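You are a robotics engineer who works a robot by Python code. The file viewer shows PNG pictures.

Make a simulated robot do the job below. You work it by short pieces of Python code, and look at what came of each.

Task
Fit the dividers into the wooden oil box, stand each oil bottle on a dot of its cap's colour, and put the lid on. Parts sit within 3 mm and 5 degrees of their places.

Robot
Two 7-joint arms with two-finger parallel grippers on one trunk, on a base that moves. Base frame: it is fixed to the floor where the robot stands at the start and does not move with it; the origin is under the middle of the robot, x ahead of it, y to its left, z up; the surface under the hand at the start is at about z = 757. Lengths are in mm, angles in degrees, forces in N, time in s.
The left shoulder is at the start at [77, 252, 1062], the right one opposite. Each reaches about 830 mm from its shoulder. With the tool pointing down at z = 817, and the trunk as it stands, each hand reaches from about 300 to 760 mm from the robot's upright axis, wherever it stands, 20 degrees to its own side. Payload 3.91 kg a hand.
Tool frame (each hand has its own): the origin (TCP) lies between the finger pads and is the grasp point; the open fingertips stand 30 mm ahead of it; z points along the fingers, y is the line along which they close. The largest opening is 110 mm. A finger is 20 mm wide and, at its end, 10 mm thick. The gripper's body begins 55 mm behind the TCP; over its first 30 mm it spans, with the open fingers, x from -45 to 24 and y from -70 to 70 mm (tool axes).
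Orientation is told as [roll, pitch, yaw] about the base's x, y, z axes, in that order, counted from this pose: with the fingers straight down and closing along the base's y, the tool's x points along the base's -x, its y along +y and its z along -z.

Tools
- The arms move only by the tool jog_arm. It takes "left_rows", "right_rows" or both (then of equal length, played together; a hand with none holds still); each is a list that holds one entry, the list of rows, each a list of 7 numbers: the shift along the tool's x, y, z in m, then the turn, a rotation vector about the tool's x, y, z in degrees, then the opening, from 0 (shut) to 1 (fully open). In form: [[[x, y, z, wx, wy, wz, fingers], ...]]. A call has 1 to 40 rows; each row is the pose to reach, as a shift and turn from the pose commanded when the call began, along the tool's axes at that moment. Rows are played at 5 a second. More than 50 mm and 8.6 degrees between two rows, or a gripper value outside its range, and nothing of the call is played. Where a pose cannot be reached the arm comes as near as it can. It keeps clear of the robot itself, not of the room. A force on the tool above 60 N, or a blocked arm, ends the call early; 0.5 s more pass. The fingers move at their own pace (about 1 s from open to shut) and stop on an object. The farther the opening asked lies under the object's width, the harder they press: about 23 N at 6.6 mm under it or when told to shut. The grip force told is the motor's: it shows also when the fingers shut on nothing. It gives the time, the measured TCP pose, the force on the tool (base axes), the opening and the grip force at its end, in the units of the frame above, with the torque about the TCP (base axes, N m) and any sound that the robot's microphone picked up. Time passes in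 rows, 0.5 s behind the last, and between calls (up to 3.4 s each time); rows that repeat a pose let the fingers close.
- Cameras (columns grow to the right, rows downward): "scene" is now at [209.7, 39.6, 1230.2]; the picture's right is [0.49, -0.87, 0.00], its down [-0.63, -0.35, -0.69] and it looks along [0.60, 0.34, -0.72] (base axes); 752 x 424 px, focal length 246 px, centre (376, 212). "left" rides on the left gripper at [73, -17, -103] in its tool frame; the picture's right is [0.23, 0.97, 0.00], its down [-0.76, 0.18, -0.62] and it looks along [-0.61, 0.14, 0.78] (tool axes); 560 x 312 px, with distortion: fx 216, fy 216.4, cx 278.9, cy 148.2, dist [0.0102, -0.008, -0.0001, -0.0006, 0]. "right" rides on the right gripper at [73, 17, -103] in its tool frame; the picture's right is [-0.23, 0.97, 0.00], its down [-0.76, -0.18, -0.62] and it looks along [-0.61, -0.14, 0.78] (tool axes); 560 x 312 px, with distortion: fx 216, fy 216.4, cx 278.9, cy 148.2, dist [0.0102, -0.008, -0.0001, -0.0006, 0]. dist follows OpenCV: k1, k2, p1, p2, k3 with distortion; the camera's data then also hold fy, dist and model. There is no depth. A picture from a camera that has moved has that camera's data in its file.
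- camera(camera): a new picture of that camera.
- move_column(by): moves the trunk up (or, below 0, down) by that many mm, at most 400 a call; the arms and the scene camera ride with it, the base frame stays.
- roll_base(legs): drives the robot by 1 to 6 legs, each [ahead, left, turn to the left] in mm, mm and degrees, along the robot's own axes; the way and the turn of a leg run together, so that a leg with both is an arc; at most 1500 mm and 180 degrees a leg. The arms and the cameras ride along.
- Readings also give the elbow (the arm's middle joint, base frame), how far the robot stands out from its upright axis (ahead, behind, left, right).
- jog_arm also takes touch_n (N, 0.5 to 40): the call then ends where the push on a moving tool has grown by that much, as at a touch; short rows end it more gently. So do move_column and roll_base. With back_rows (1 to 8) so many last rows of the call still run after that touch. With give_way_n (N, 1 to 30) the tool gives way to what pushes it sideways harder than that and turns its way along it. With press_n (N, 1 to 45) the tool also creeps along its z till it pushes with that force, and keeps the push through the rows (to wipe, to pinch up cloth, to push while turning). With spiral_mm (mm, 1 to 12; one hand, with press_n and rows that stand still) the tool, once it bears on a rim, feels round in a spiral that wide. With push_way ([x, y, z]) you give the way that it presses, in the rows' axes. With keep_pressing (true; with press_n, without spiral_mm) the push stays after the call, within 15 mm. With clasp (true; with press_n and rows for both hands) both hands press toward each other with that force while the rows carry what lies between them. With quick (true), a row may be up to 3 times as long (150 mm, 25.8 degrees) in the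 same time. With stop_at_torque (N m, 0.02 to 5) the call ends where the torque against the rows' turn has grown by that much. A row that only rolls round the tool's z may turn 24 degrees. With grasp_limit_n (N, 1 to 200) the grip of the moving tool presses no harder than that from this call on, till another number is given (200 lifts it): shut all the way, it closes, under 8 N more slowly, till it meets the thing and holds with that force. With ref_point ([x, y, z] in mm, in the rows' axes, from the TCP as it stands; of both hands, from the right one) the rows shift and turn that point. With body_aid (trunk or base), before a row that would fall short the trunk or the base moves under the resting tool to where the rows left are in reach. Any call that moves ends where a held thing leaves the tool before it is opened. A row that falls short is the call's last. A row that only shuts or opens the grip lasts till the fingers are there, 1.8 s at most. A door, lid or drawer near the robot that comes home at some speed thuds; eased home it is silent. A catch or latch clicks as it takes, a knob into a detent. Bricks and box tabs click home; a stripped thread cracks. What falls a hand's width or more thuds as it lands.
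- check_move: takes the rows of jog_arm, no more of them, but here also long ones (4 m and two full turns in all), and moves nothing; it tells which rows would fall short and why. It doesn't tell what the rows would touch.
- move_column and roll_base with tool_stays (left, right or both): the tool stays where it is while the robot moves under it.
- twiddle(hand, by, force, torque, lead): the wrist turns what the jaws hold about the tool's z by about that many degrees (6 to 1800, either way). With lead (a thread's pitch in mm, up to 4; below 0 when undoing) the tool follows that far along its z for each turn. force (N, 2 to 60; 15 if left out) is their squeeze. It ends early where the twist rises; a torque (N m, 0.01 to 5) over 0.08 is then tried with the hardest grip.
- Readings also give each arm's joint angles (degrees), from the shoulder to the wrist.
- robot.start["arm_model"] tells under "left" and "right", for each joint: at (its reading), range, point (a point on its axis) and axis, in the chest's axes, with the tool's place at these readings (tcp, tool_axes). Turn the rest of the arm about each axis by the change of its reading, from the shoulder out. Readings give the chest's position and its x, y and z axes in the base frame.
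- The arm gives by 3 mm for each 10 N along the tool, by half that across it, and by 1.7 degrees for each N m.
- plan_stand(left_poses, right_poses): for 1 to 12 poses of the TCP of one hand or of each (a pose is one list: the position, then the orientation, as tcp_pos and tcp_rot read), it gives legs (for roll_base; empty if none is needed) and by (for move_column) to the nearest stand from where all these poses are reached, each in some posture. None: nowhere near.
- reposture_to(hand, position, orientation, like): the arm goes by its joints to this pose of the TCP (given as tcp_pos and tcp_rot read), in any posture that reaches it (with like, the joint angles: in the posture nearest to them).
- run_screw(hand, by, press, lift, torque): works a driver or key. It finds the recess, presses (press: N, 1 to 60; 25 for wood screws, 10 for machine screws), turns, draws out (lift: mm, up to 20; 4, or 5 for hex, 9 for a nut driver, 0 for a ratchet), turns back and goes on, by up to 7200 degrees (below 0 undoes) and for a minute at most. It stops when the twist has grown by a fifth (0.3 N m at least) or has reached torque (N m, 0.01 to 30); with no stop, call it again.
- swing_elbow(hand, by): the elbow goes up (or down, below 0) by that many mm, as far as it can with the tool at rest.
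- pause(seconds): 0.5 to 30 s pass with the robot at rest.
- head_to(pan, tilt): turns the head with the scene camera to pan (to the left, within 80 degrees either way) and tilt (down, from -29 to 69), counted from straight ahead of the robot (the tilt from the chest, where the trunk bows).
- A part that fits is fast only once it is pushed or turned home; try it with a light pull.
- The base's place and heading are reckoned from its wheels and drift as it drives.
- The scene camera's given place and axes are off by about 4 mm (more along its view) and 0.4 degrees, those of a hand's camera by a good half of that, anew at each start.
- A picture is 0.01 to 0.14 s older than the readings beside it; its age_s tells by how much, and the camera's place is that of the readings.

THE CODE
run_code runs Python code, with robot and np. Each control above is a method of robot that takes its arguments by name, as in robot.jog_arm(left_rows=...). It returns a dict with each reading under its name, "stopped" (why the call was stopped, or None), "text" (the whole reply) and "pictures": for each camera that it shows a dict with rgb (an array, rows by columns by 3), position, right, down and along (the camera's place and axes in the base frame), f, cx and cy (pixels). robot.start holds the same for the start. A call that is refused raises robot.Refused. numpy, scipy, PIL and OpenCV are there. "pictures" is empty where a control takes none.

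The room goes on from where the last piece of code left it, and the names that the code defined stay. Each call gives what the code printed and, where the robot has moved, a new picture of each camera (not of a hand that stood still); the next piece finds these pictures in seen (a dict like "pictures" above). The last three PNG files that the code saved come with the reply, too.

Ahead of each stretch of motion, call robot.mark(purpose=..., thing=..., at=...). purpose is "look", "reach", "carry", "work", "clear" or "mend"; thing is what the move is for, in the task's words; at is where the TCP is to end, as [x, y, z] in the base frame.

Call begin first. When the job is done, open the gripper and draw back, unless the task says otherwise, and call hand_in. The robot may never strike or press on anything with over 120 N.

Request:
begin()

```text
The code runs in /workdir/runs/start0.
time_s: 0.0
left_tcp_pos: [295.5, 394.3, 1116.4]
left_tcp_rot: [0.0, -0.1, -0.1]
left_wrist_force: [-0.8, -0.7, -0.1]
left_moment: [0.01, 0.0, 0.0]
left_opening: 109.9
left_gripper_force: 0.0
left_joint angles: [56.0, 118.0, 10.1, 123.5, 132.0, -102.1, 34.7]
left_elbow: [40.9, 542.5, 1217.6]
right_tcp_pos: [432.4, 23.1, 1082.3]
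right_tcp_rot: [0.0, 0.0, 0.0]
right_wrist_force: [-0.4, 0.4, -0.2]
right_moment: [0.03, 0.02, 0.01]
right_opening: 110.0
right_gripper_force: 0.0
right_joint angles: [132.8, 4.8, -65.3, 90.1, 101.6, -115.2, 90.2]
right_elbow: [401.3, -254.5, 1135.8]
trunk travel left (down, up): [-325.0, 189.0]
robot x, y, heading: [-1.0, -1.4, 0.2]
stands out: [489.0, 311.0, 624.0, 321.0]
chest position: [60.8, -0.4, 1073.2]
chest axes: [[0.8457, 0.0, -0.5337], [0.0, 1.0, 0.0], [0.5337, 0.0, 0.8457]]
head pan, tilt: [29.2, 46.2]
at 0 s; pictures: scene, right, left
```

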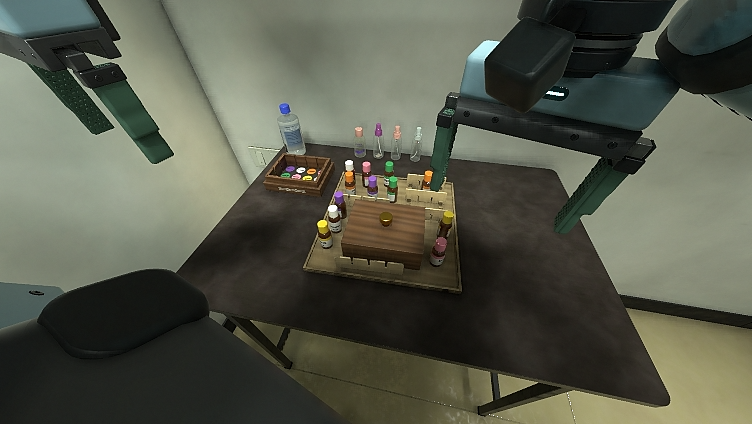

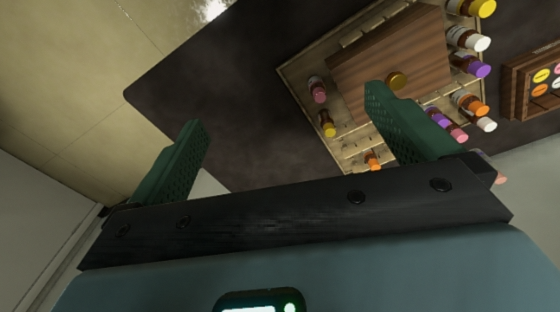

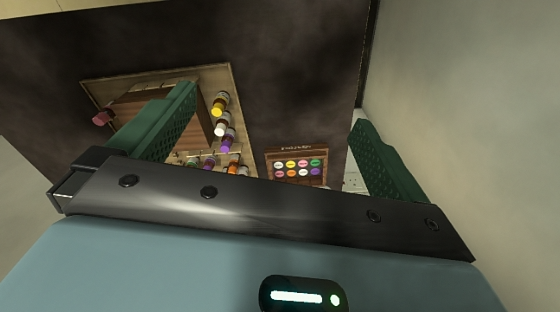

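```python
import numpy as np, cv2
from PIL import Image
print(robot.start.keys())
P=robot.start['pictures']
for k,v in P.items():
    print(k,{a:(b if a!='rgb' else b.shape) for a,b in v.items()})
def crop(pic,x0,y0,x1,y1,s,name):
    im=Image.fromarray(pic['rgb'][y0:y1,x0:x1]).resize(((x1-x0)*s,(y1-y0)*s),Image.BICUBIC)
    im.save(name)
crop(P['scene'],250,90,480,305,5,'a.png')
crop(P['right'],260,0,560,200,4,'b.png')
crop(P['left'],60,50,360,200,4,'c.png')
print(robot.start['arm_model'])
```

```text
dict_keys(['stopped', 'text', 'time_s', 'left_tcp_pos', 'left_tcp_rot', 'left_wrist_force', 'left_moment', 'left_opening', 'left_gripper_force', 'left_joint angles', 'left_elbow', 'right_tcp_pos', 'right_tcp_rot', 'right_wrist_force', 'right_moment', 'right_opening', 'right_gripper_force', 'right_joint angles', 'right_elbow', 'trunk travel left (down, up)', 'robot x, y, heading', 'stands out', 'chest position', 'chest axes', 'head pan, tilt', 'pictures', 'arm_model'])
scene {'position': array([ 209.7,   39.6, 1230.2]), 'right': array([ 0.4872, -0.8733,  0.    ]), 'down': array([-0.6302, -0.3516, -0.6922]), 'along': array([ 0.6045,  0.3372, -0.7217]), 'f': 245.9, 'cx': 376.0, 'cy': 212.0, 'age_s': 0.037, 'rgb': (424, 752, 3)}
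right {'position': array([ 359.9,   39.6, 1185.2]), 'right': array([ 2.260e-01,  9.741e-01, -1.000e-04]), 'down': array([ 0.7614, -0.1767,  0.6237]), 'along': array([ 0.6076, -0.141 , -0.7817]), 'f': 216.0, 'cx': 278.9, 'cy': 148.2, 'fy': 216.4, 'dist': array([ 0.0102, -0.008 , -0.0001, -0.0006,  0.    ]), 'model': 'radial', 'age_s': 0.04, 'rgb': (312, 560, 3)}
left {'position': array([ 222. ,  374.6, 1219. ]), 'right': array([-0.2278,  0.9737, -0.0011]), 'down': array([0.7601, 0.1786, 0.6247]), 'along': array([ 0.6085,  0.1415, -0.7809]), 'f': 216.0, 'cx': 278.9, 'cy': 148.2, 'fy': 216.4, 'dist': array([ 0.0102, -0.008 , -0.0001, -0.0006,  0.    ]), 'model': 'radial', 'age_s': 0.043, 'rgb': (312, 560, 3)}
{'left': {'at': [55.95, 118.01, 10.13, 123.49, 132.02, -102.12, 34.69], 'range': [[-66.0, 170.0], [-23.0, 147.0], [-147.0, 147.0], [2.0, 144.0], [-164.0, 164.0], [-115.0, 115.0], [-172.0, 172.0]], 'point': [[20.0, 182.0, 0.0], [20.0, 252.0, 0.0], [-18.8, 340.1, 26.2], [-96.8, 543.4, 114.6], [-43.8, 509.4, 195.8], [74.7, 393.3, 322.8], [104.1, 393.3, 276.3]], 'axis': [[0.0, -1.0, 0.0], [0.5599, 0.0, 0.8286], [0.3891, -0.8829, -0.2629], [0.8186, 0.4622, -0.341], [-0.5671, 0.556, -0.6077], [-0.4802, -0.8226, -0.3046], [-0.5353, -0.0003, 0.8447]], 'slides': [False, False, False, False, False, False, False], 'tcp': [176.4, 393.3, 162.3], 'tool_axes': [[-0.8447, -0.0006, -0.5353], [-0.0007, 1.0, -0.0001], [0.5353, 0.0003, -0.8447]]}, 'right': {'at': [132.8, 4.79, -65.27, 90.06, 101.64, -115.17, 90.21], 'range': [[-66.0, 170.0], [-23.0, 147.0], [-147.0, 147.0], [2.0, 144.0], [-164.0, 164.0], [-115.0, 115.0], [-172.0, 172.0]], 'point': [[20.0, -182.0, 0.0], [20.0, -252.0, 0.0], [93.0, -260.3, 67.6], [256.5, -252.6, 236.1], [255.8, -166.1, 291.6], [207.9, 23.0, 366.3], [237.3,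 23.0, 319.8]], 'axis': [[0.0, -1.0, 0.0], [0.6795, 0.0, -0.7337], [0.7311, -0.0834, 0.6771], [-0.6428, -0.4169, 0.6427], [-0.2295, 0.9052, 0.3577], [0.8456, 0.0034, 0.5339], [0.5339, -0.0003, -0.8456]], 'slides': [False, False, False, False, False, False, False], 'tcp': [309.3, 22.9, 205.6], 'tool_axes': [[-0.8456, 0.0002, -0.5339], [0.0004, 1.0, -0.0002], [0.5339, -0.0003, -0.8456]]}}
at 0 s; pictures: a.png, b.png, c.png
```

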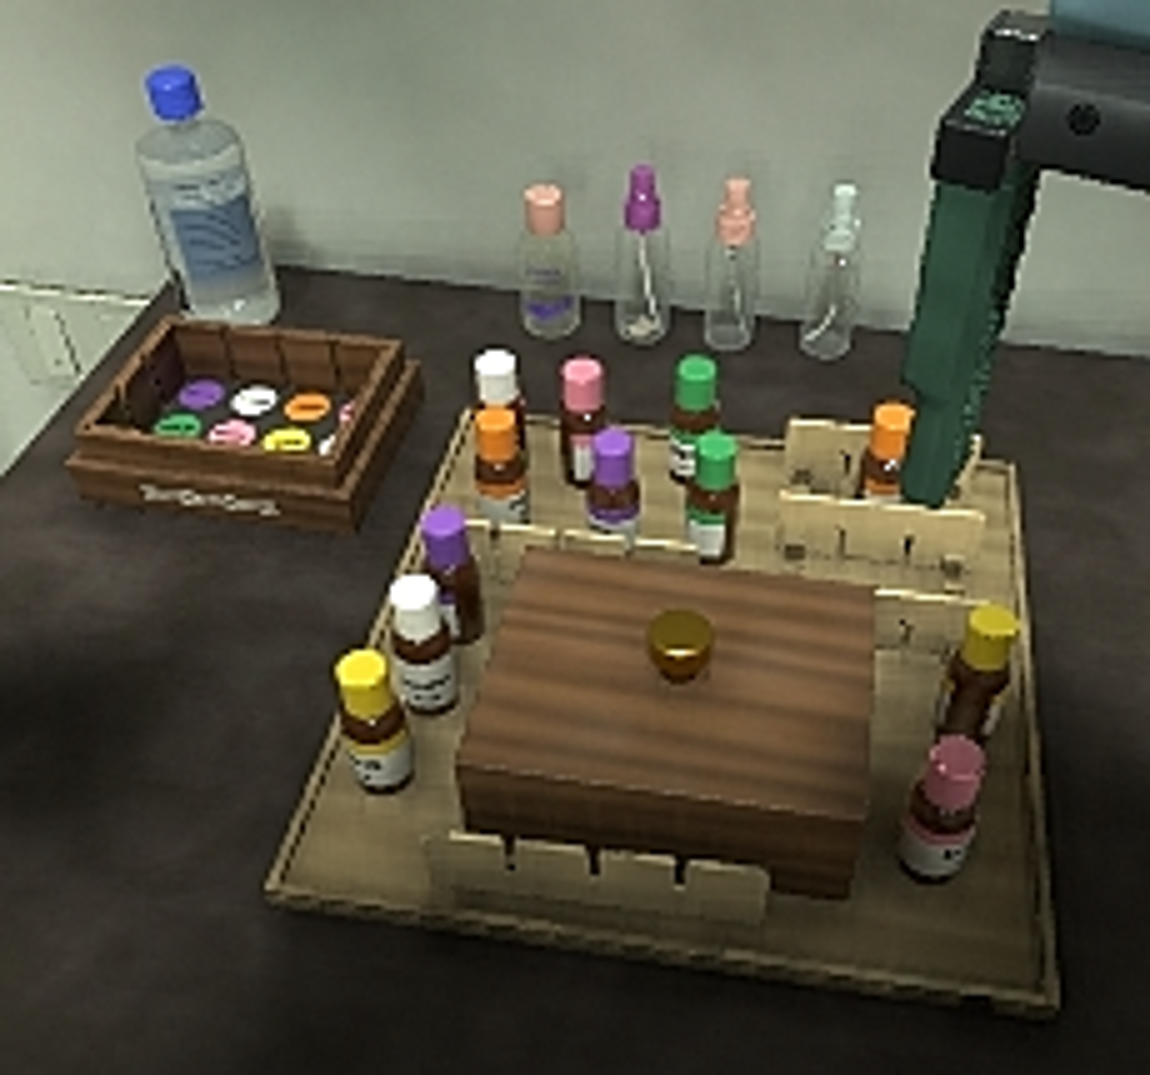

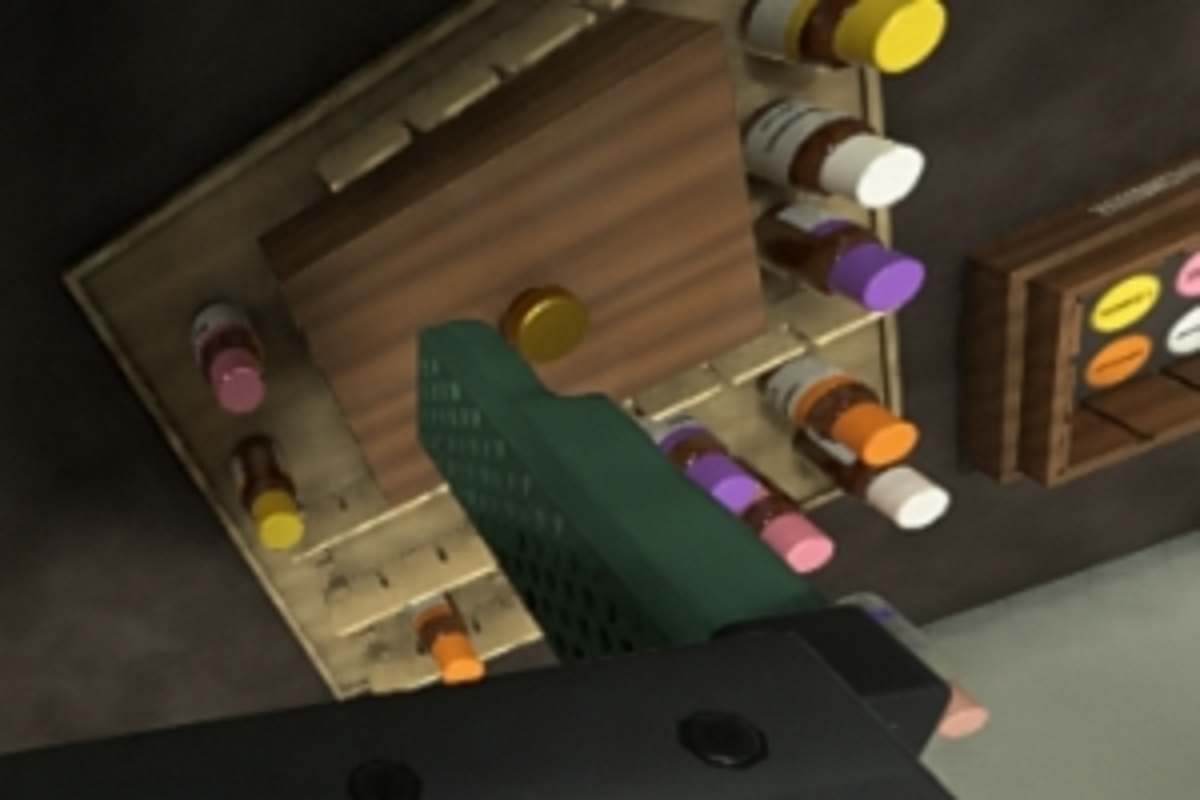

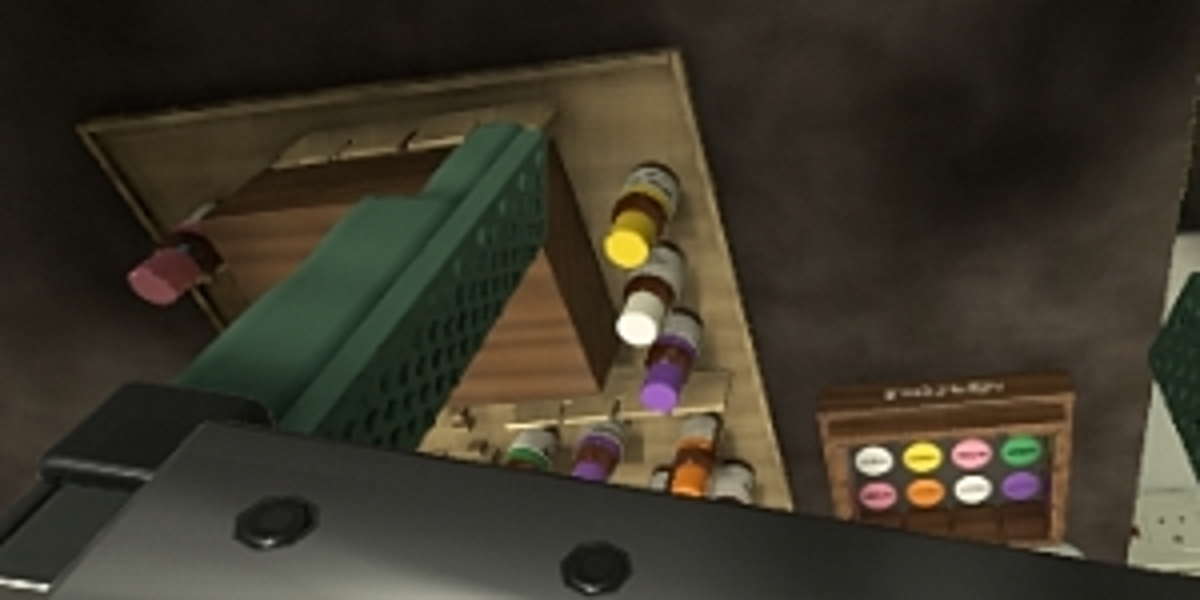

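```python
from scipy.spatial.transform import Rotation as Rot
from scipy.optimize import least_squares
def Kof(pic): return np.array([[pic['f'],0,pic['cx']],[0,pic.get('fy',pic['f']),pic['cy']],[0,0,1.]])
def Rof(pic): return np.array([pic['right'],pic['down'],pic['along']])
def ray(pic,u,v):
    if 'dist' in pic:
        x,y=cv2.undistortPoints(np.array([[[u,v]]],float),Kof(pic),np.array(pic['dist']))[0,0]
    else:
        x=(u-pic['cx'])/pic['f']; y=(v-pic['cy'])/pic['f']
    d=Rof(pic).T@np.array([x,y,1.]); return np.array(pic['position'],float),d/np.linalg.norm(d)
def proj(pic,X):
    X=np.atleast_2d(np.array(X,float)); c=(X-pic['position'])@Rof(pic).T
    x=c[:,0]/c[:,2]; y=c[:,1]/c[:,2]
    if 'dist' in pic:
        k1,k2,p1,p2,k3=pic['dist']; r2=x*x+y*y; rad=1+k1*r2+k2*r2**2+k3*r2**3
        x,y=x*rad+2*p1*x*y+p2*(r2+2*x*x), y*rad+p1*(r2+2*y*y)+2*p2*x*y
    return np.c_[pic['f']*x+pic['cx'],pic.get('fy',pic['f'])*y+pic['cy']]
def onz(pic,u,v,z):
    o,d=ray(pic,u,v); return o+d*(z-o[2])/d[2]
def tri(obs):
    A=np.zeros((3,3));b=np.zeros(3)
    for pic,u,v in obs:
        o,d=ray(pic,u,v); M=np.eye(3)-np.outer(d,d); A+=M; b+=M@o
    X=np.linalg.solve(A,b)
    return X,[np.round(proj(p,X)[0]-[u,v],1) for p,u,v in obs]
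def avgpic(cam,n=6):
    ps=[robot.camera(camera=cam)['pictures'][cam] for i in range(n)]
    p=dict(ps[-1]); p['rgb']=np.clip(np.mean([q['rgb'].astype(float) for q in ps],0)+.5,0,255).astype(np.uint8); return p
def view(pic,x0,y0,x1,y1,s,name,pts=None,gam=1.0,grid=10,lines=None):
    a=pic['rgb'][y0:y1,x0:x1]
    if gam!=1: a=(255*(a/255.)**gam).astype(np.uint8)
    im=np.array(Image.fromarray(a).resize(((x1-x0)*s,(y1-y0)*s),Image.BICUBIC))
    f=lambda u,v:(int(round((u-x0+.5)*s-.5)),int(round((v-y0+.5)*s-.5)))
    if grid:
        for u in range((x0//grid+1)*grid,x1,grid):
            X=f(u,0)[0]; cv2.line(im,(X,0),(X,8),(0,255,255),1); cv2.putText(im,str(u),(X-12,20),0,0.38,(0,255,255),1)
        for v in range((y0//grid+1)*grid,y1,grid):
            Y=f(0,v)[1]; cv2.line(im,(0,Y),(8,Y),(0,255,255),1); cv2.putText(im,str(v),(10,Y+4),0,0.38,(0,255,255),1)
    if pts is not None:
        for u,v in proj(pic,pts): cv2.drawMarker(im,f(u,v),(255,0,0),cv2.MARKER_CROSS,9,1)
    if lines is not None:
        for L in lines:
            L=np.array(L,float)
            for a_,b_ in zip(L[:-1],L[1:]):
                q=proj(pic,np.linspace(a_,b_,8))
                for i in range(7): cv2.line(im,f(*q[i]),f(*q[i+1]),(0,255,0),1,cv2.LINE_AA)
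    Image.fromarray(im).save(name)
S0=avgpic('scene',8);L0=avgpic('left',8);R0=avgpic('right',8)
view(S0,255,135,355,205,12,'a.png',gam=0.8)
view(S0,300,150,470,300,7,'b.png',gam=0.8)
view(L0,250,130,350,200,12,'c.png',gam=0.8)
```

```text
at 0 s; pictures: a.png, b.png, c.png
```

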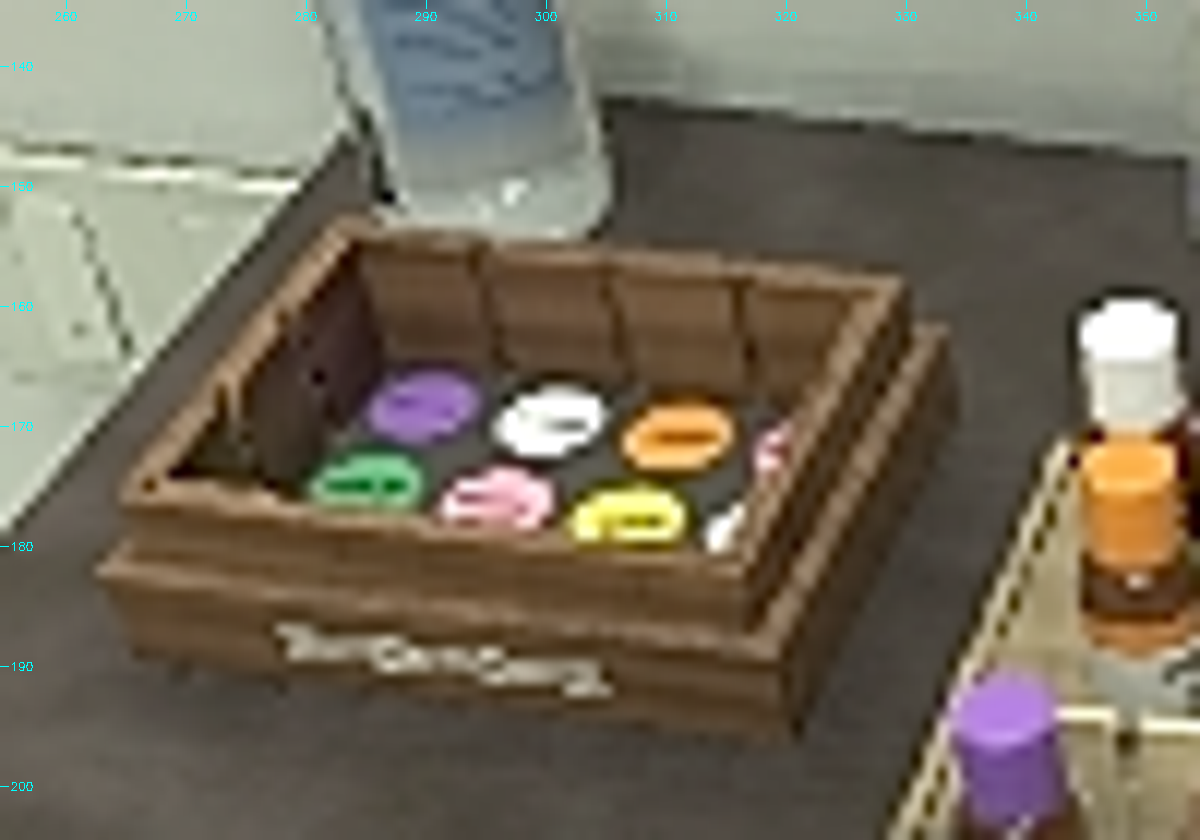

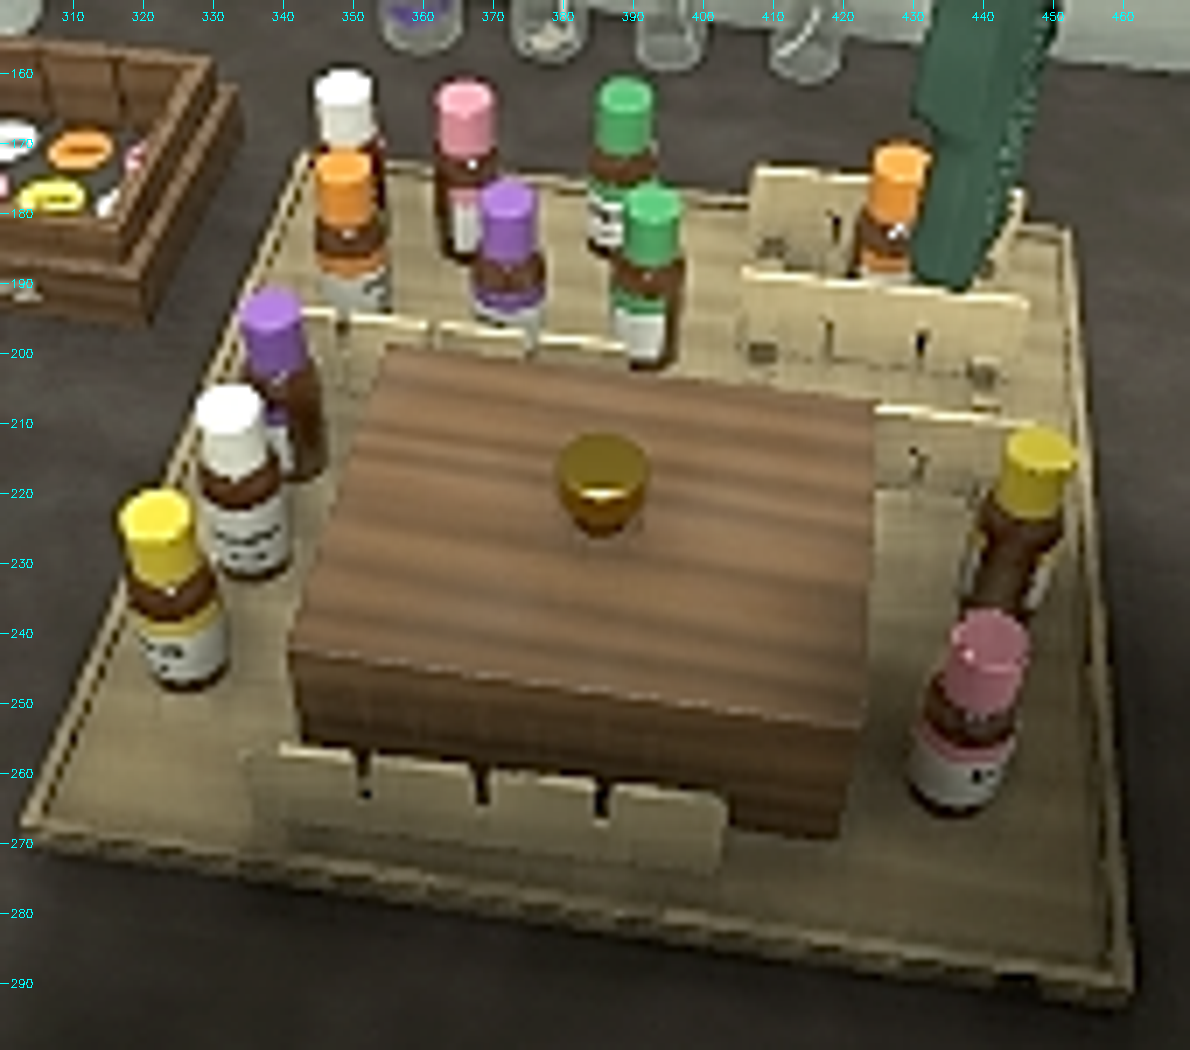

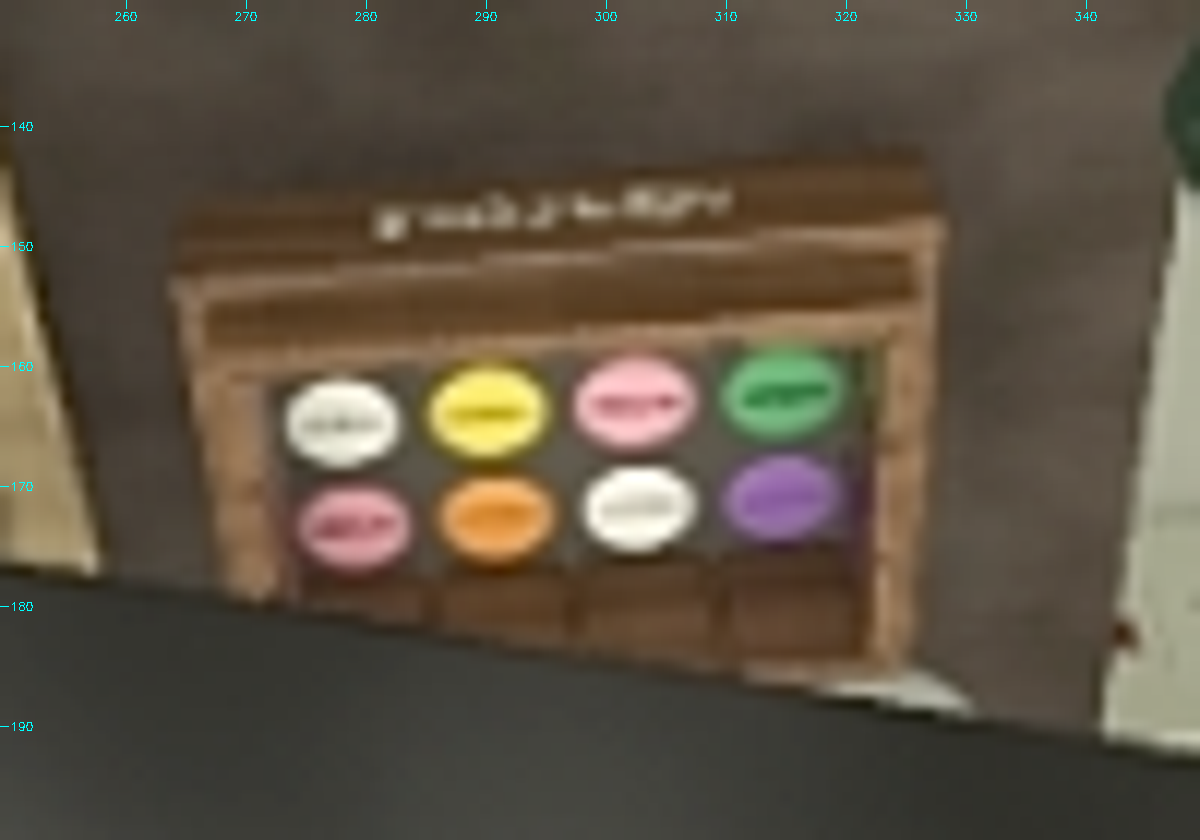

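```python
view(R0,270,0,440,190,6,'a.png',gam=0.8)
view(R0,410,0,560,150,7,'b.png',gam=0.8)
view(L0,70,55,270,185,6,'c.png',gam=0.8)
```

```text
at 0 s; pictures: a.png, b.png, c.png
```

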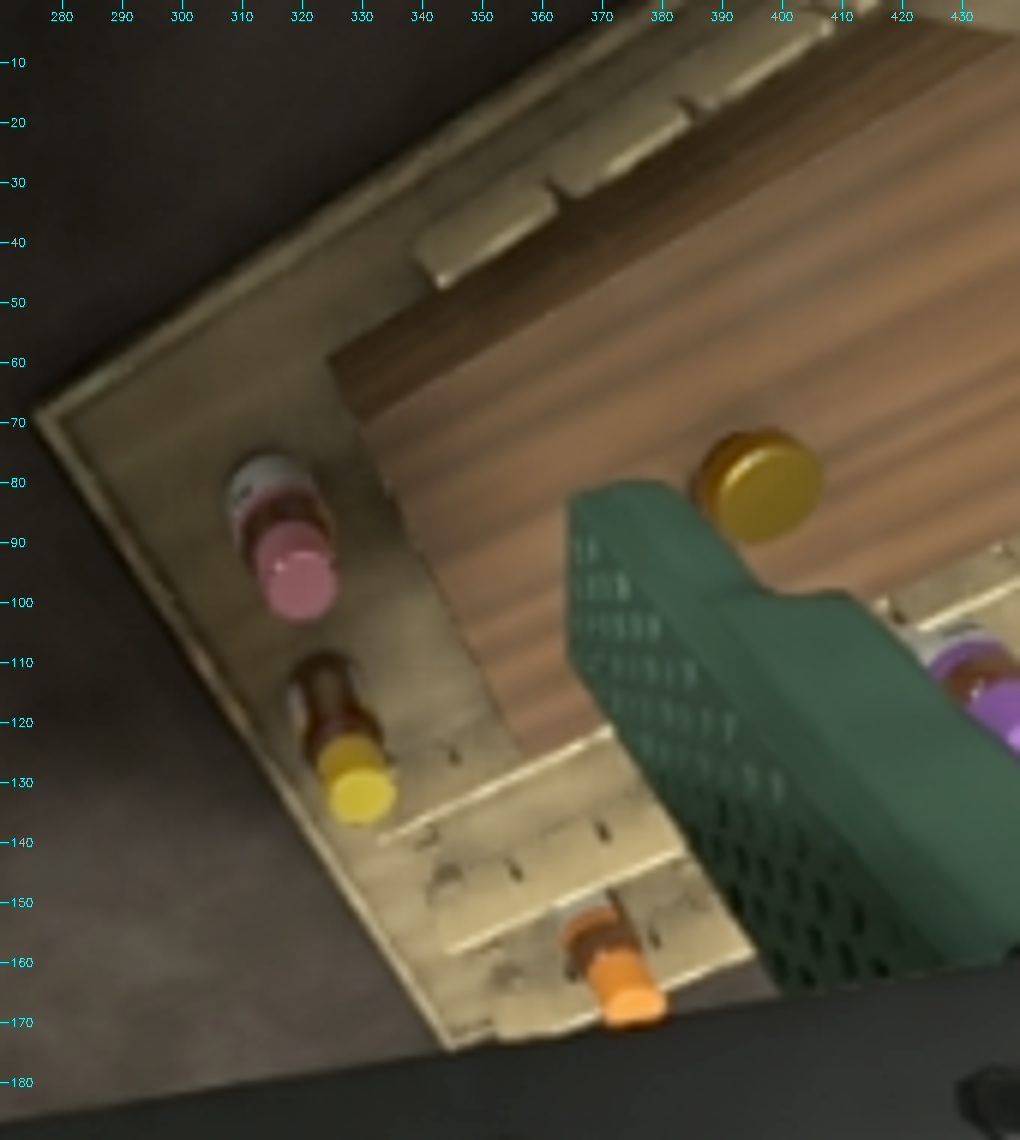

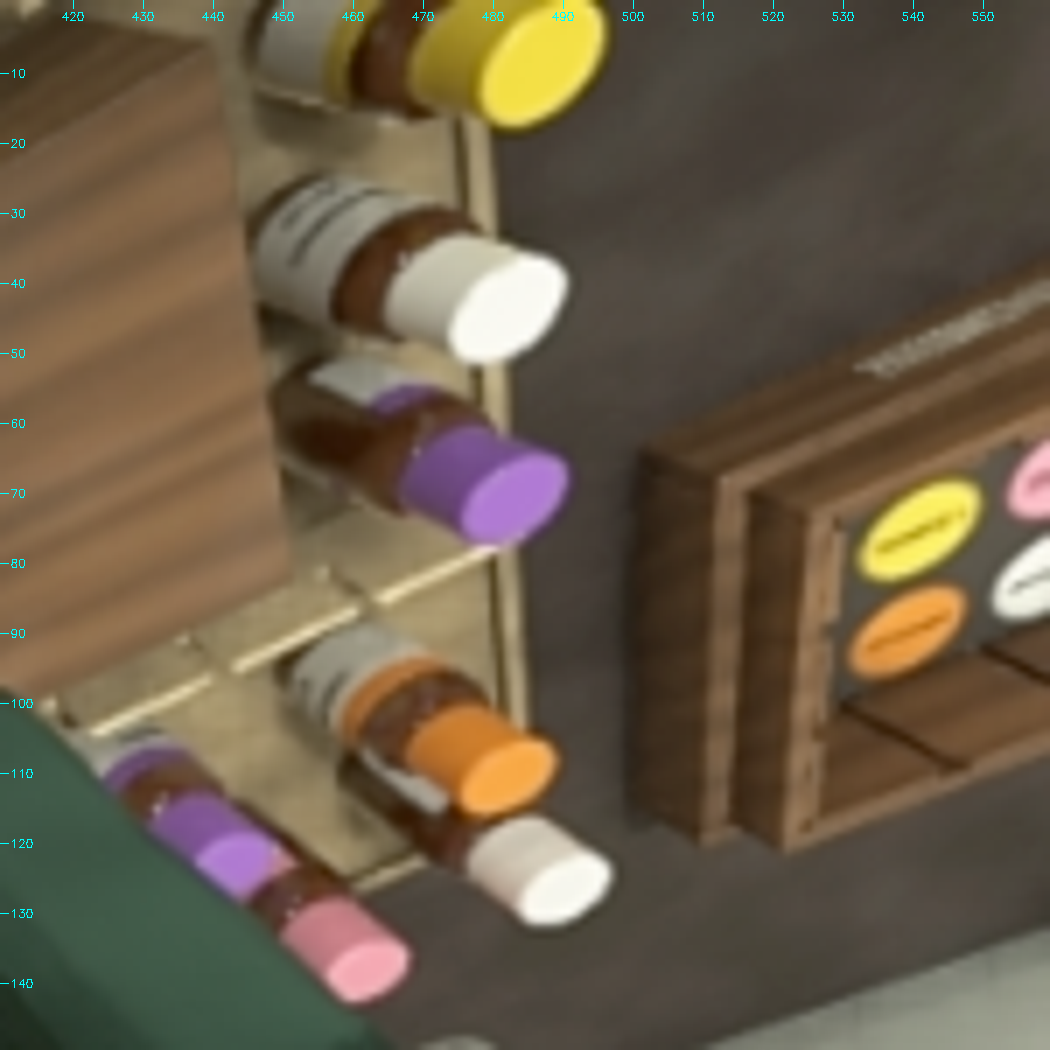

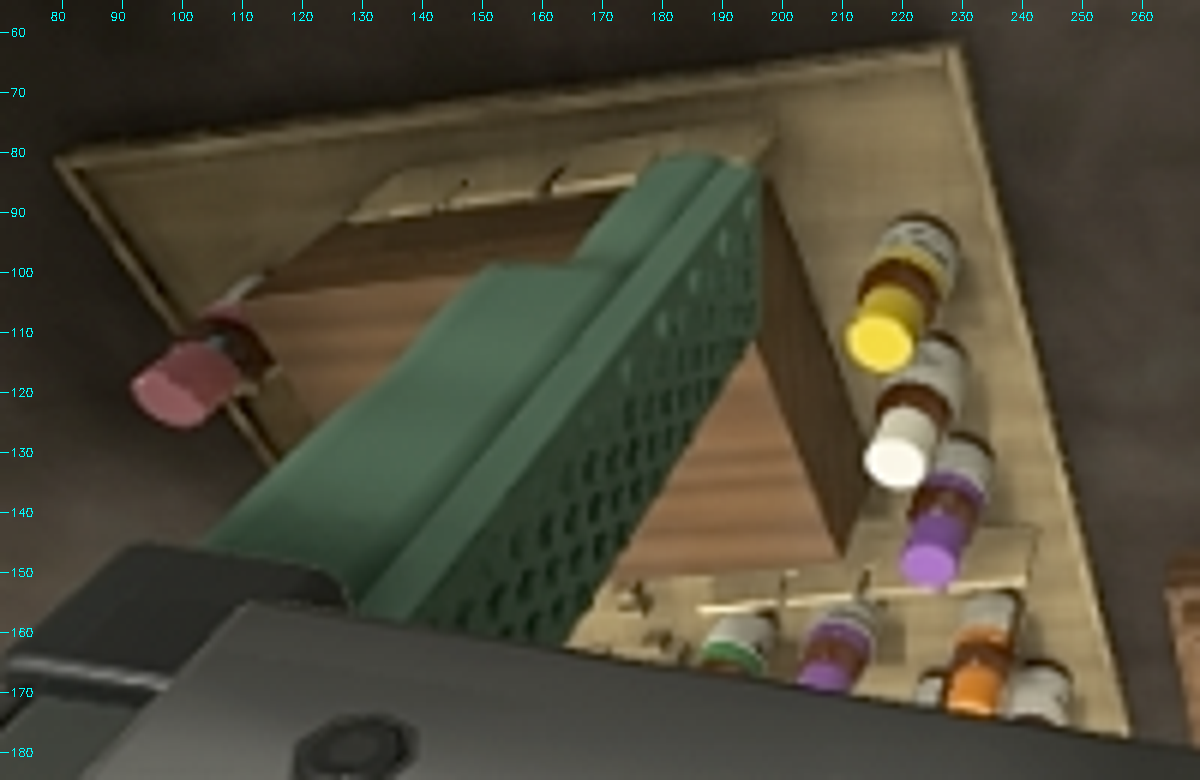

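```python
def px(x0,y0,s,X,Y): return (x0+(X+.5)/s-.5, y0+(Y+.5)/s-.5)
sA=lambda X,Y:(S0,*px(255,135,12,X,Y)); sB=lambda X,Y:(S0,*px(300,150,7,X,Y))
lA=lambda X,Y:(L0,*px(250,130,12,X,Y)); lB=lambda X,Y:(L0,*px(70,55,6,X,Y))
rA=lambda X,Y:(R0,*px(270,0,6,X,Y)); rB=lambda X,Y:(R0,*px(410,0,7,X,Y))
for p in (S0,): p['cx']=375.5; p['cy']=211.5
O={
'Y1':[sB(156,515),rB(543,60),lB(880,343)],
'W1':[sB(230,406),rB(508,308),lB(895,462)],
'V1':[sB(272,308),rB(514,498),lB(928,566)],
'O1':[sB(344,168),rB(508,775)],
'W2':[sB(343,89),rB(563,887)],
'P1':[sB(466,99),rB(367,970)],
'V2':[sB(509,199),rB(240,862)],
'O2':[sB(902,161),rA(635,1004)],
'Y2':[sB(1041,451),rA(361,796)],
'P2':[sB(990,641),rA(300,586),lB(170,402)],
'knob':[sB(603,466),rA(768,492)],
'trayNL':[sB(22,822),lB(960,44)],
'trayNR':[sB(1132,985),rA(34,414),lB(52,160)],
'trayFR':[sB(1072,229),rA(447,1050)],
'lidNR':[sB(862,724),rA(360,425)],
'lidFR':[sB(876,402),rA(525,757)],
'lidFL':[sB(386,344),rB(292,583),lB(838,560)],
'lidNL':[sB(288,648),rB(213,47)],
'dotV':[sA(424,405),lA(783,496)],
'dotW':[sA(551,421),lA(639,507)],
'dotO':[sA(678,436),lA(496,516),rB(907,632)],
'dotY':[sA(628,520),lA(488,412),rB(920,530)],
'boxNR':[sA(742,572),rB(812,505)],
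'boxFR':[sA(908,274),rB(788,850)],
'boxNL':[sA(120,494),lA(922,310)],
'boxFL':[sA(343,218),lA(903,672)],
'shNL':[sA(95,572),lA(945,220)],
'shNR':[sA(779,660),lA(170,283),rB(722,480)],
'shFR':[sA(947,327),rB(700,842)],
'L1R':[sB(726,797),rA(440,286),lB(347,220)],
'L2R':[sB(625,346),lB(697,609)],
}
M={}
for k,o in O.items():
    X,r=tri(o); M[k]=X; print(k,np.round(X,1),[list(a) for a in r])
```

```text
Y1 [453.7 302.9 842.4] [[np.float64(0.7), np.float64(-1.1)], [np.float64(-0.4), np.float64(-1.7)], [np.float64(0.4), np.float64(-0.2)]]
W1 [500.6 310.3 843. ] [[np.float64(0.4), np.float64(-0.8)], [np.float64(-0.5), np.float64(-1.4)], [np.float64(0.3), np.float64(0.1)]]
V1 [544.5 325.  843.5] [[np.float64(0.4), np.float64(-0.6)], [np.float64(-0.3), np.float64(-1.1)], [np.float64(0.2), np.float64(0.0)]]
O1 [629.5 355.2 833.9] [[np.float64(-0.3), np.float64(-0.6)], [np.float64(-1.1), np.float64(-0.4)]]
W2 [672.4 383.8 832.8] [[np.float64(-0.1), np.float64(-0.3)], [np.float64(-0.6), np.float64(-0.3)]]
P1 [689.2 337.2 834.2] [[np.float64(-0.2), np.float64(-0.5)], [np.float64(-0.8), np.float64(-0.4)]]
V2 [637.1 288.5 839.9] [[np.float64(-0.4), np.float64(-0.7)], [np.float64(-1.2), np.float64(-0.5)]]
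O2 [728.5 171.6 838.2] [[np.float64(-0.2), np.float64(-0.2)], [np.float64(-0.4), np.float64(-0.1)]]
Y2 [623.2  82.6 824.6] [[np.float64(-0.4), np.float64(-0.2)], [np.float64(-0.6), np.float64(0.0)]]
P2 [532.5  70.  840.4] [[np.float64(0.6), np.float64(-1.5)], [np.float64(-0.6), np.float64(-1.1)], [np.float64(0.6), np.float64(-0.4)]]
knob [536.2 197.3 839.5] [[np.float64(-0.4), np.float64(-0.4)], [np.float64(-0.8), np.float64(-0.1)]]
trayNL [376.5 309.  772.4] [[np.float64(0.2), np.float64(-0.3)], [np.float64(0.1), np.float64(-0.4)]]
trayNR [490.8   0.8 771.2] [[np.float64(0.3), np.float64(-1.1)], [np.float64(-0.7), np.float64(-0.8)], [np.float64(0.5), np.float64(-0.2)]]
trayFR [824.  117.9 758.7] [[np.float64(-0.3), np.float64(-0.2)], [np.float64(-0.4), np.float64(-0.1)]]
lidNR [502.   94.5 816. ] [[np.float64(-0.2), np.float64(-0.1)], [np.float64(-0.3), np.float64(0.0)]]
lidFR [623.6 138.2 819.2] [[np.float64(-0.2), np.float64(-0.2)], [np.float64(-0.4), np.float64(-0.0)]]
lidFL [560.5 289.9 830.8] [[np.float64(0.7), np.float64(-0.9)], [np.float64(-0.3), np.float64(-1.8)], [np.float64(0.4), np.float64(0.1)]]
lidNL [446.  256.2 814. ] [[np.float64(-0.5), np.float64(-0.6)], [np.float64(-1.4), np.float64(-0.1)]]
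dotV [625.4 574.6 774.1] [[np.float64(0.1), np.float64(-0.2)], [np.float64(0.0), np.float64(-0.3)]]
dotW [637.  542.2 773.5] [[np.float64(0.1), np.float64(-0.3)], [np.float64(0.1), np.float64(-0.3)]]
dotO [650.8 510.9 771.9] [[np.float64(0.5), np.float64(-0.5)], [np.float64(0.2), np.float64(0.1)], [np.float64(-0.1), np.float64(-1.1)]]
dotY [618.2 500.1 771.6] [[np.float64(0.5), np.float64(-0.5)], [np.float64(0.2), np.float64(-0.0)], [np.float64(-0.1), np.float64(-1.1)]]
boxNR [587.7 435.8 801.5] [[np.float64(-0.1), np.float64(-0.3)], [np.float64(-0.6), np.float64(-0.2)]]
boxFR [693.5 465.9 809.8] [[np.float64(-0.1), np.float64(-0.3)], [np.float64(-0.7), np.float64(-0.3)]]
boxNL [532.3 567.5 812.2] [[np.float64(0.2), np.float64(-0.5)], [np.float64(0.1), np.float64(-0.6)]]
boxFL [640.9 604.3 811. ] [[np.float64(-0.0), np.float64(0.0)], [np.float64(0.0), np.float64(0.0)]]
shNL [521.1 571.3 795.5] [[np.float64(0.2), np.float64(-0.4)], [np.float64(0.1), np.float64(-0.5)]]
shNR [578.5 418.  792.3] [[np.float64(0.4), np.float64(-1.0)], [np.float64(0.3), np.float64(-0.2)], [np.float64(-0.8), np.float64(-1.3)]]
shFR [707.6 467.8 784.1] [[np.float64(-0.1), np.float64(-0.1)], [np.float64(-0.3), np.float64(-0.1)]]
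L1R [470.3 119.9 806.1] [[np.float64(0.7), np.float64(-1.3)], [np.float64(-0.6), np.float64(-1.6)], [np.float64(0.7), np.float64(-0.0)]]
L2R [617.4 228.4 809.5] [[np.float64(0.1), np.float64(-0.4)], [np.float64(0.1), np.float64(-0.4)]]
at 0 s; pictures: none, as the robot has not moved
```

```python
for n,(u,v) in {'tNR':(668,405),'tFR':(555,171),'tFL':(284,143),'tNL?':(176,272),'tN':(210,312),'legfoot':(480,412),'leg2':(290,366)}.items():
    print(n,np.round(onz(S0,u,v,757)),np.round(onz(S0,u,v,0)))
for n,(u,v) in {'bed1':(210,318),'bed2':(340,423),'pillow':(170,270),'pill2':(208,300),'bed3':(0,330)}.items():
    print(n,[np.round(onz(S0,u,v,z)) for z in (600,700,800,850)])
print(robot.plan_stand(left_poses=[[615,515,830,0,0,20],[650,570,830,0,0,20],[730,170,830,0,0,20],[530,70,830,0,0,20],[450,300,830,0,0,20]]))
view(S0,0,0,752,424,2,'a.png',gam=0.55,grid=50)
view(L0,0,0,560,312,2,'b.png',gam=0.55,grid=50)
```

```text
tNR [ 467. -326.  757.] [ 878. -911.    0.]
tFR [1038. -149.  757.] [2364. -451.   -0.]
tFL [745. 720. 757.] [1602. 1808.    0.]
tNL? [238. 548. 757.] [ 284. 1362.    0.]
tN [219. 408. 757.] [233. 996.   0.]
legfoot [319. -78. 757.] [ 494. -267.    0.]
leg2 [226. 211. 757.] [251. 486.   0.]
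bed1 [array([212., 516., 600.]), array([212., 441., 700.]), array([211., 365., 800.]), array([211., 327., 850.])]
bed2 [array([206., 117., 600.]), array([207., 104., 700.]), array([207.,  92., 800.]), array([207.,  86., 850.])]
pillow [array([243., 739., 600.]), array([238., 628., 700.]), array([233., 517., 800.]), array([230., 461., 850.])]
pill2 [array([239., 562., 600.]), array([235., 480., 700.]), array([230., 397., 800.]), array([228., 355., 850.])]
bed3 [array([-55., 936., 600.]), array([-13., 794., 700.]), array([ 29., 652., 800.]), array([ 50., 581., 850.])]
{'stopped': None, 'text': 'legs: [[75.0, 0.0, 0.0], [0.0, 0.0, -15.0]]\nby: -200.0', 'legs': [[75.0, 0.0, 0.0], [0.0, 0.0, -15.0]], 'by': -200.0, 'pictures': {}}
at 0 s; pictures: scene, a.png, b.png
```

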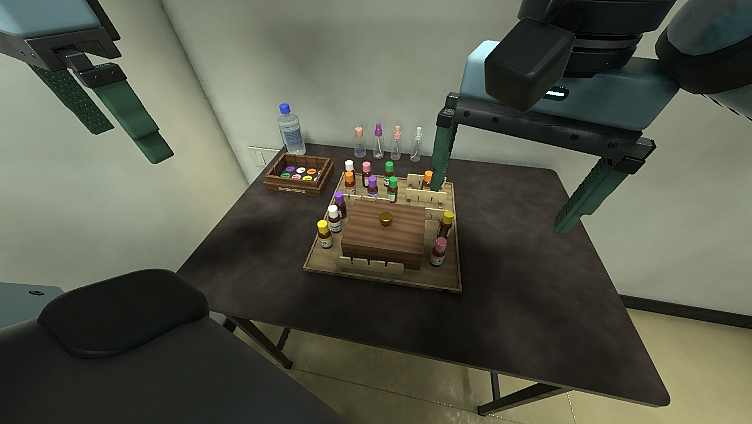

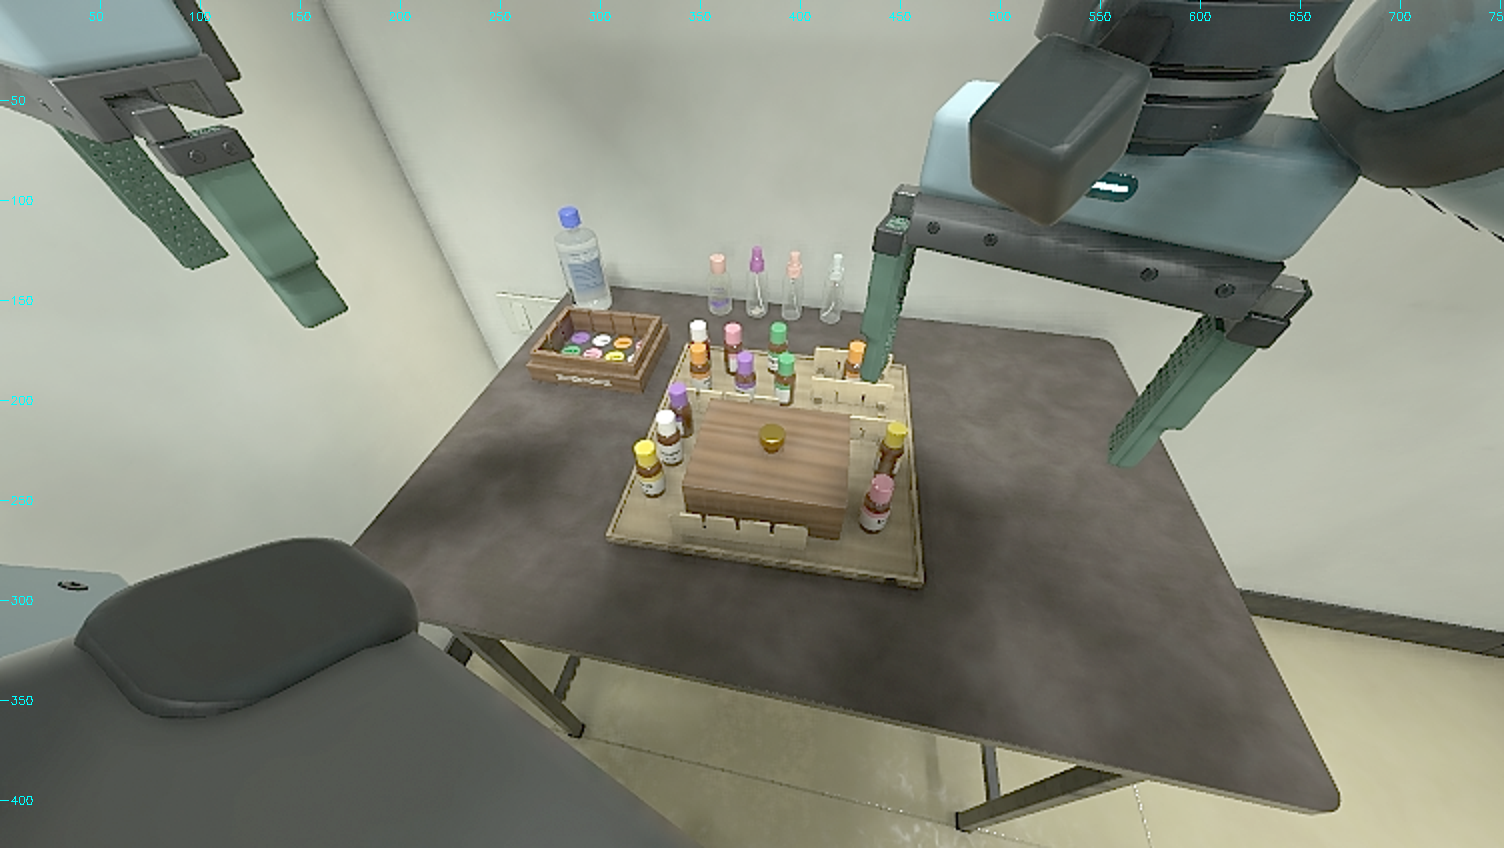

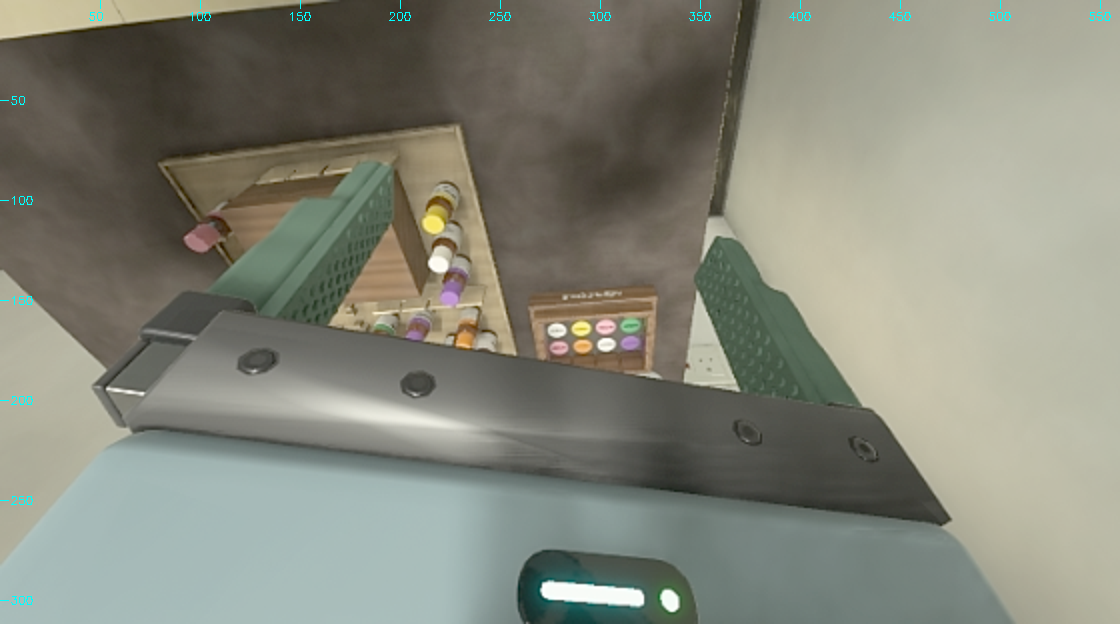

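```python
th=np.radians(18.7); eu=np.array([np.cos(th),np.sin(th),0]); ev=np.array([-np.sin(th),np.cos(th),0])
T=lambda X:np.round([np.dot(X,eu),np.dot(X,ev),X[2]],1)
for (u,v) in [(354,107),(361,107),(371,2),(378,2)]:
    print(u,v,T(onz(L0,u,v,0)),T(onz(L0,u,v,80)))
for (u,v) in [(248,183),(165,8)]:
    o,d=ray(S0,u,v); t=(945-o@eu)/(d@eu); print('corner',T(o+t*d))
for k in M: print(k,T(M[k]))
AM=robot.start['arm_model']
def fk_chest(q,side='left'):
    m=AM[side]; R=np.eye(3); t=np.zeros(3); pts=[]
    for i in range(7):
        a=np.array(m['axis'][i]);a/=np.linalg.norm(a); p=np.array(m['point'][i])
        pts.append(R@p+t)
        Ri=Rot.from_rotvec(a*np.radians(q[i]-m['at'][i])).as_matrix()
        t=t+R@(p-Ri@p); R=R@Ri
    return R@np.array(m['tcp'])+t, R@np.array(m['tool_axes']).T, np.array(pts)
CH=np.array(robot.start['chest axes']).T; CP=np.array(robot.start['chest position'])
p,R,pts=fk_chest(robot.start['left_joint angles']); print(CH@p+CP, np.round(CH@R,3), np.round(pts@CH.T+CP))
```

```text
354 107 [1017.6  688.5    0. ] [972.5 661.9  80. ]
361 107 [1021.8  732.     0. ] [976.5 702.6  80. ]
371 2 [471.6 702.1   0. ] [462.3 674.7  80. ]
378 2 [474.7 734.8   0. ] [465.2 705.2  80. ]
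corner [945.  684.  526.6]
corner [ 945.   679.7 1132. ]
Y1 [526.9 141.5 842.4]
W1 [573.6 133.5 843. ]
V1 [619.9 133.2 843.5]
O1 [710.1 134.6 833.9]
W2 [760.  147.9 832.8]
P1 [760.9  98.5 834.2]
V2 [696.   69.  839.9]
O2 [745.1 -71.  838.2]
Y2 [ 616.7 -121.6  824.6]
P2 [ 526.8 -104.4  840.4]
knob [571.2  15.  839.5]
trayNL [455.7 172.  772.4]
trayNR [ 465.2 -156.6  771.2]
trayFR [ 818.3 -152.5  758.7]
lidNR [505.8 -71.5 816. ]
lidFR [635.  -69.  819.2]
lidFL [623.9  94.9 830.8]
lidNL [504.6  99.7 814. ]
dotV [776.6 343.8 774.1]
dotW [777.2 309.4 773.5]
dotO [780.3 275.3 771.9]
dotY [745.9 275.5 771.6]
boxNR [696.4 224.4 801.5]
boxFR [806.3 219.  809.8]
boxNL [686.2 366.9 812.2]
boxFL [800.8 367.  811. ]
shNL [676.8 374.1 795.5]
shNR [682.  210.5 792.3]
shFR [820.3 216.3 784.1]
L1R [484.  -37.2 806.1]
L2R [658.   18.4 809.5]
[ 296.62098486  392.94036998 1116.33186287] [[-1.    -0.001  0.003]
 [-0.001  1.     0.   ]
 [-0.003  0.    -1.   ]] [[  78.  182. 1063.]
 [  78.  252. 1063.]
 [  59.  340. 1105.]
 [  40.  543. 1222.]
 [ 128.  509. 1262.]
 [ 296.  393. 1306.]
 [ 296.  393. 1251.]]
at 0 s; pictures: none, as the robot has not moved
```

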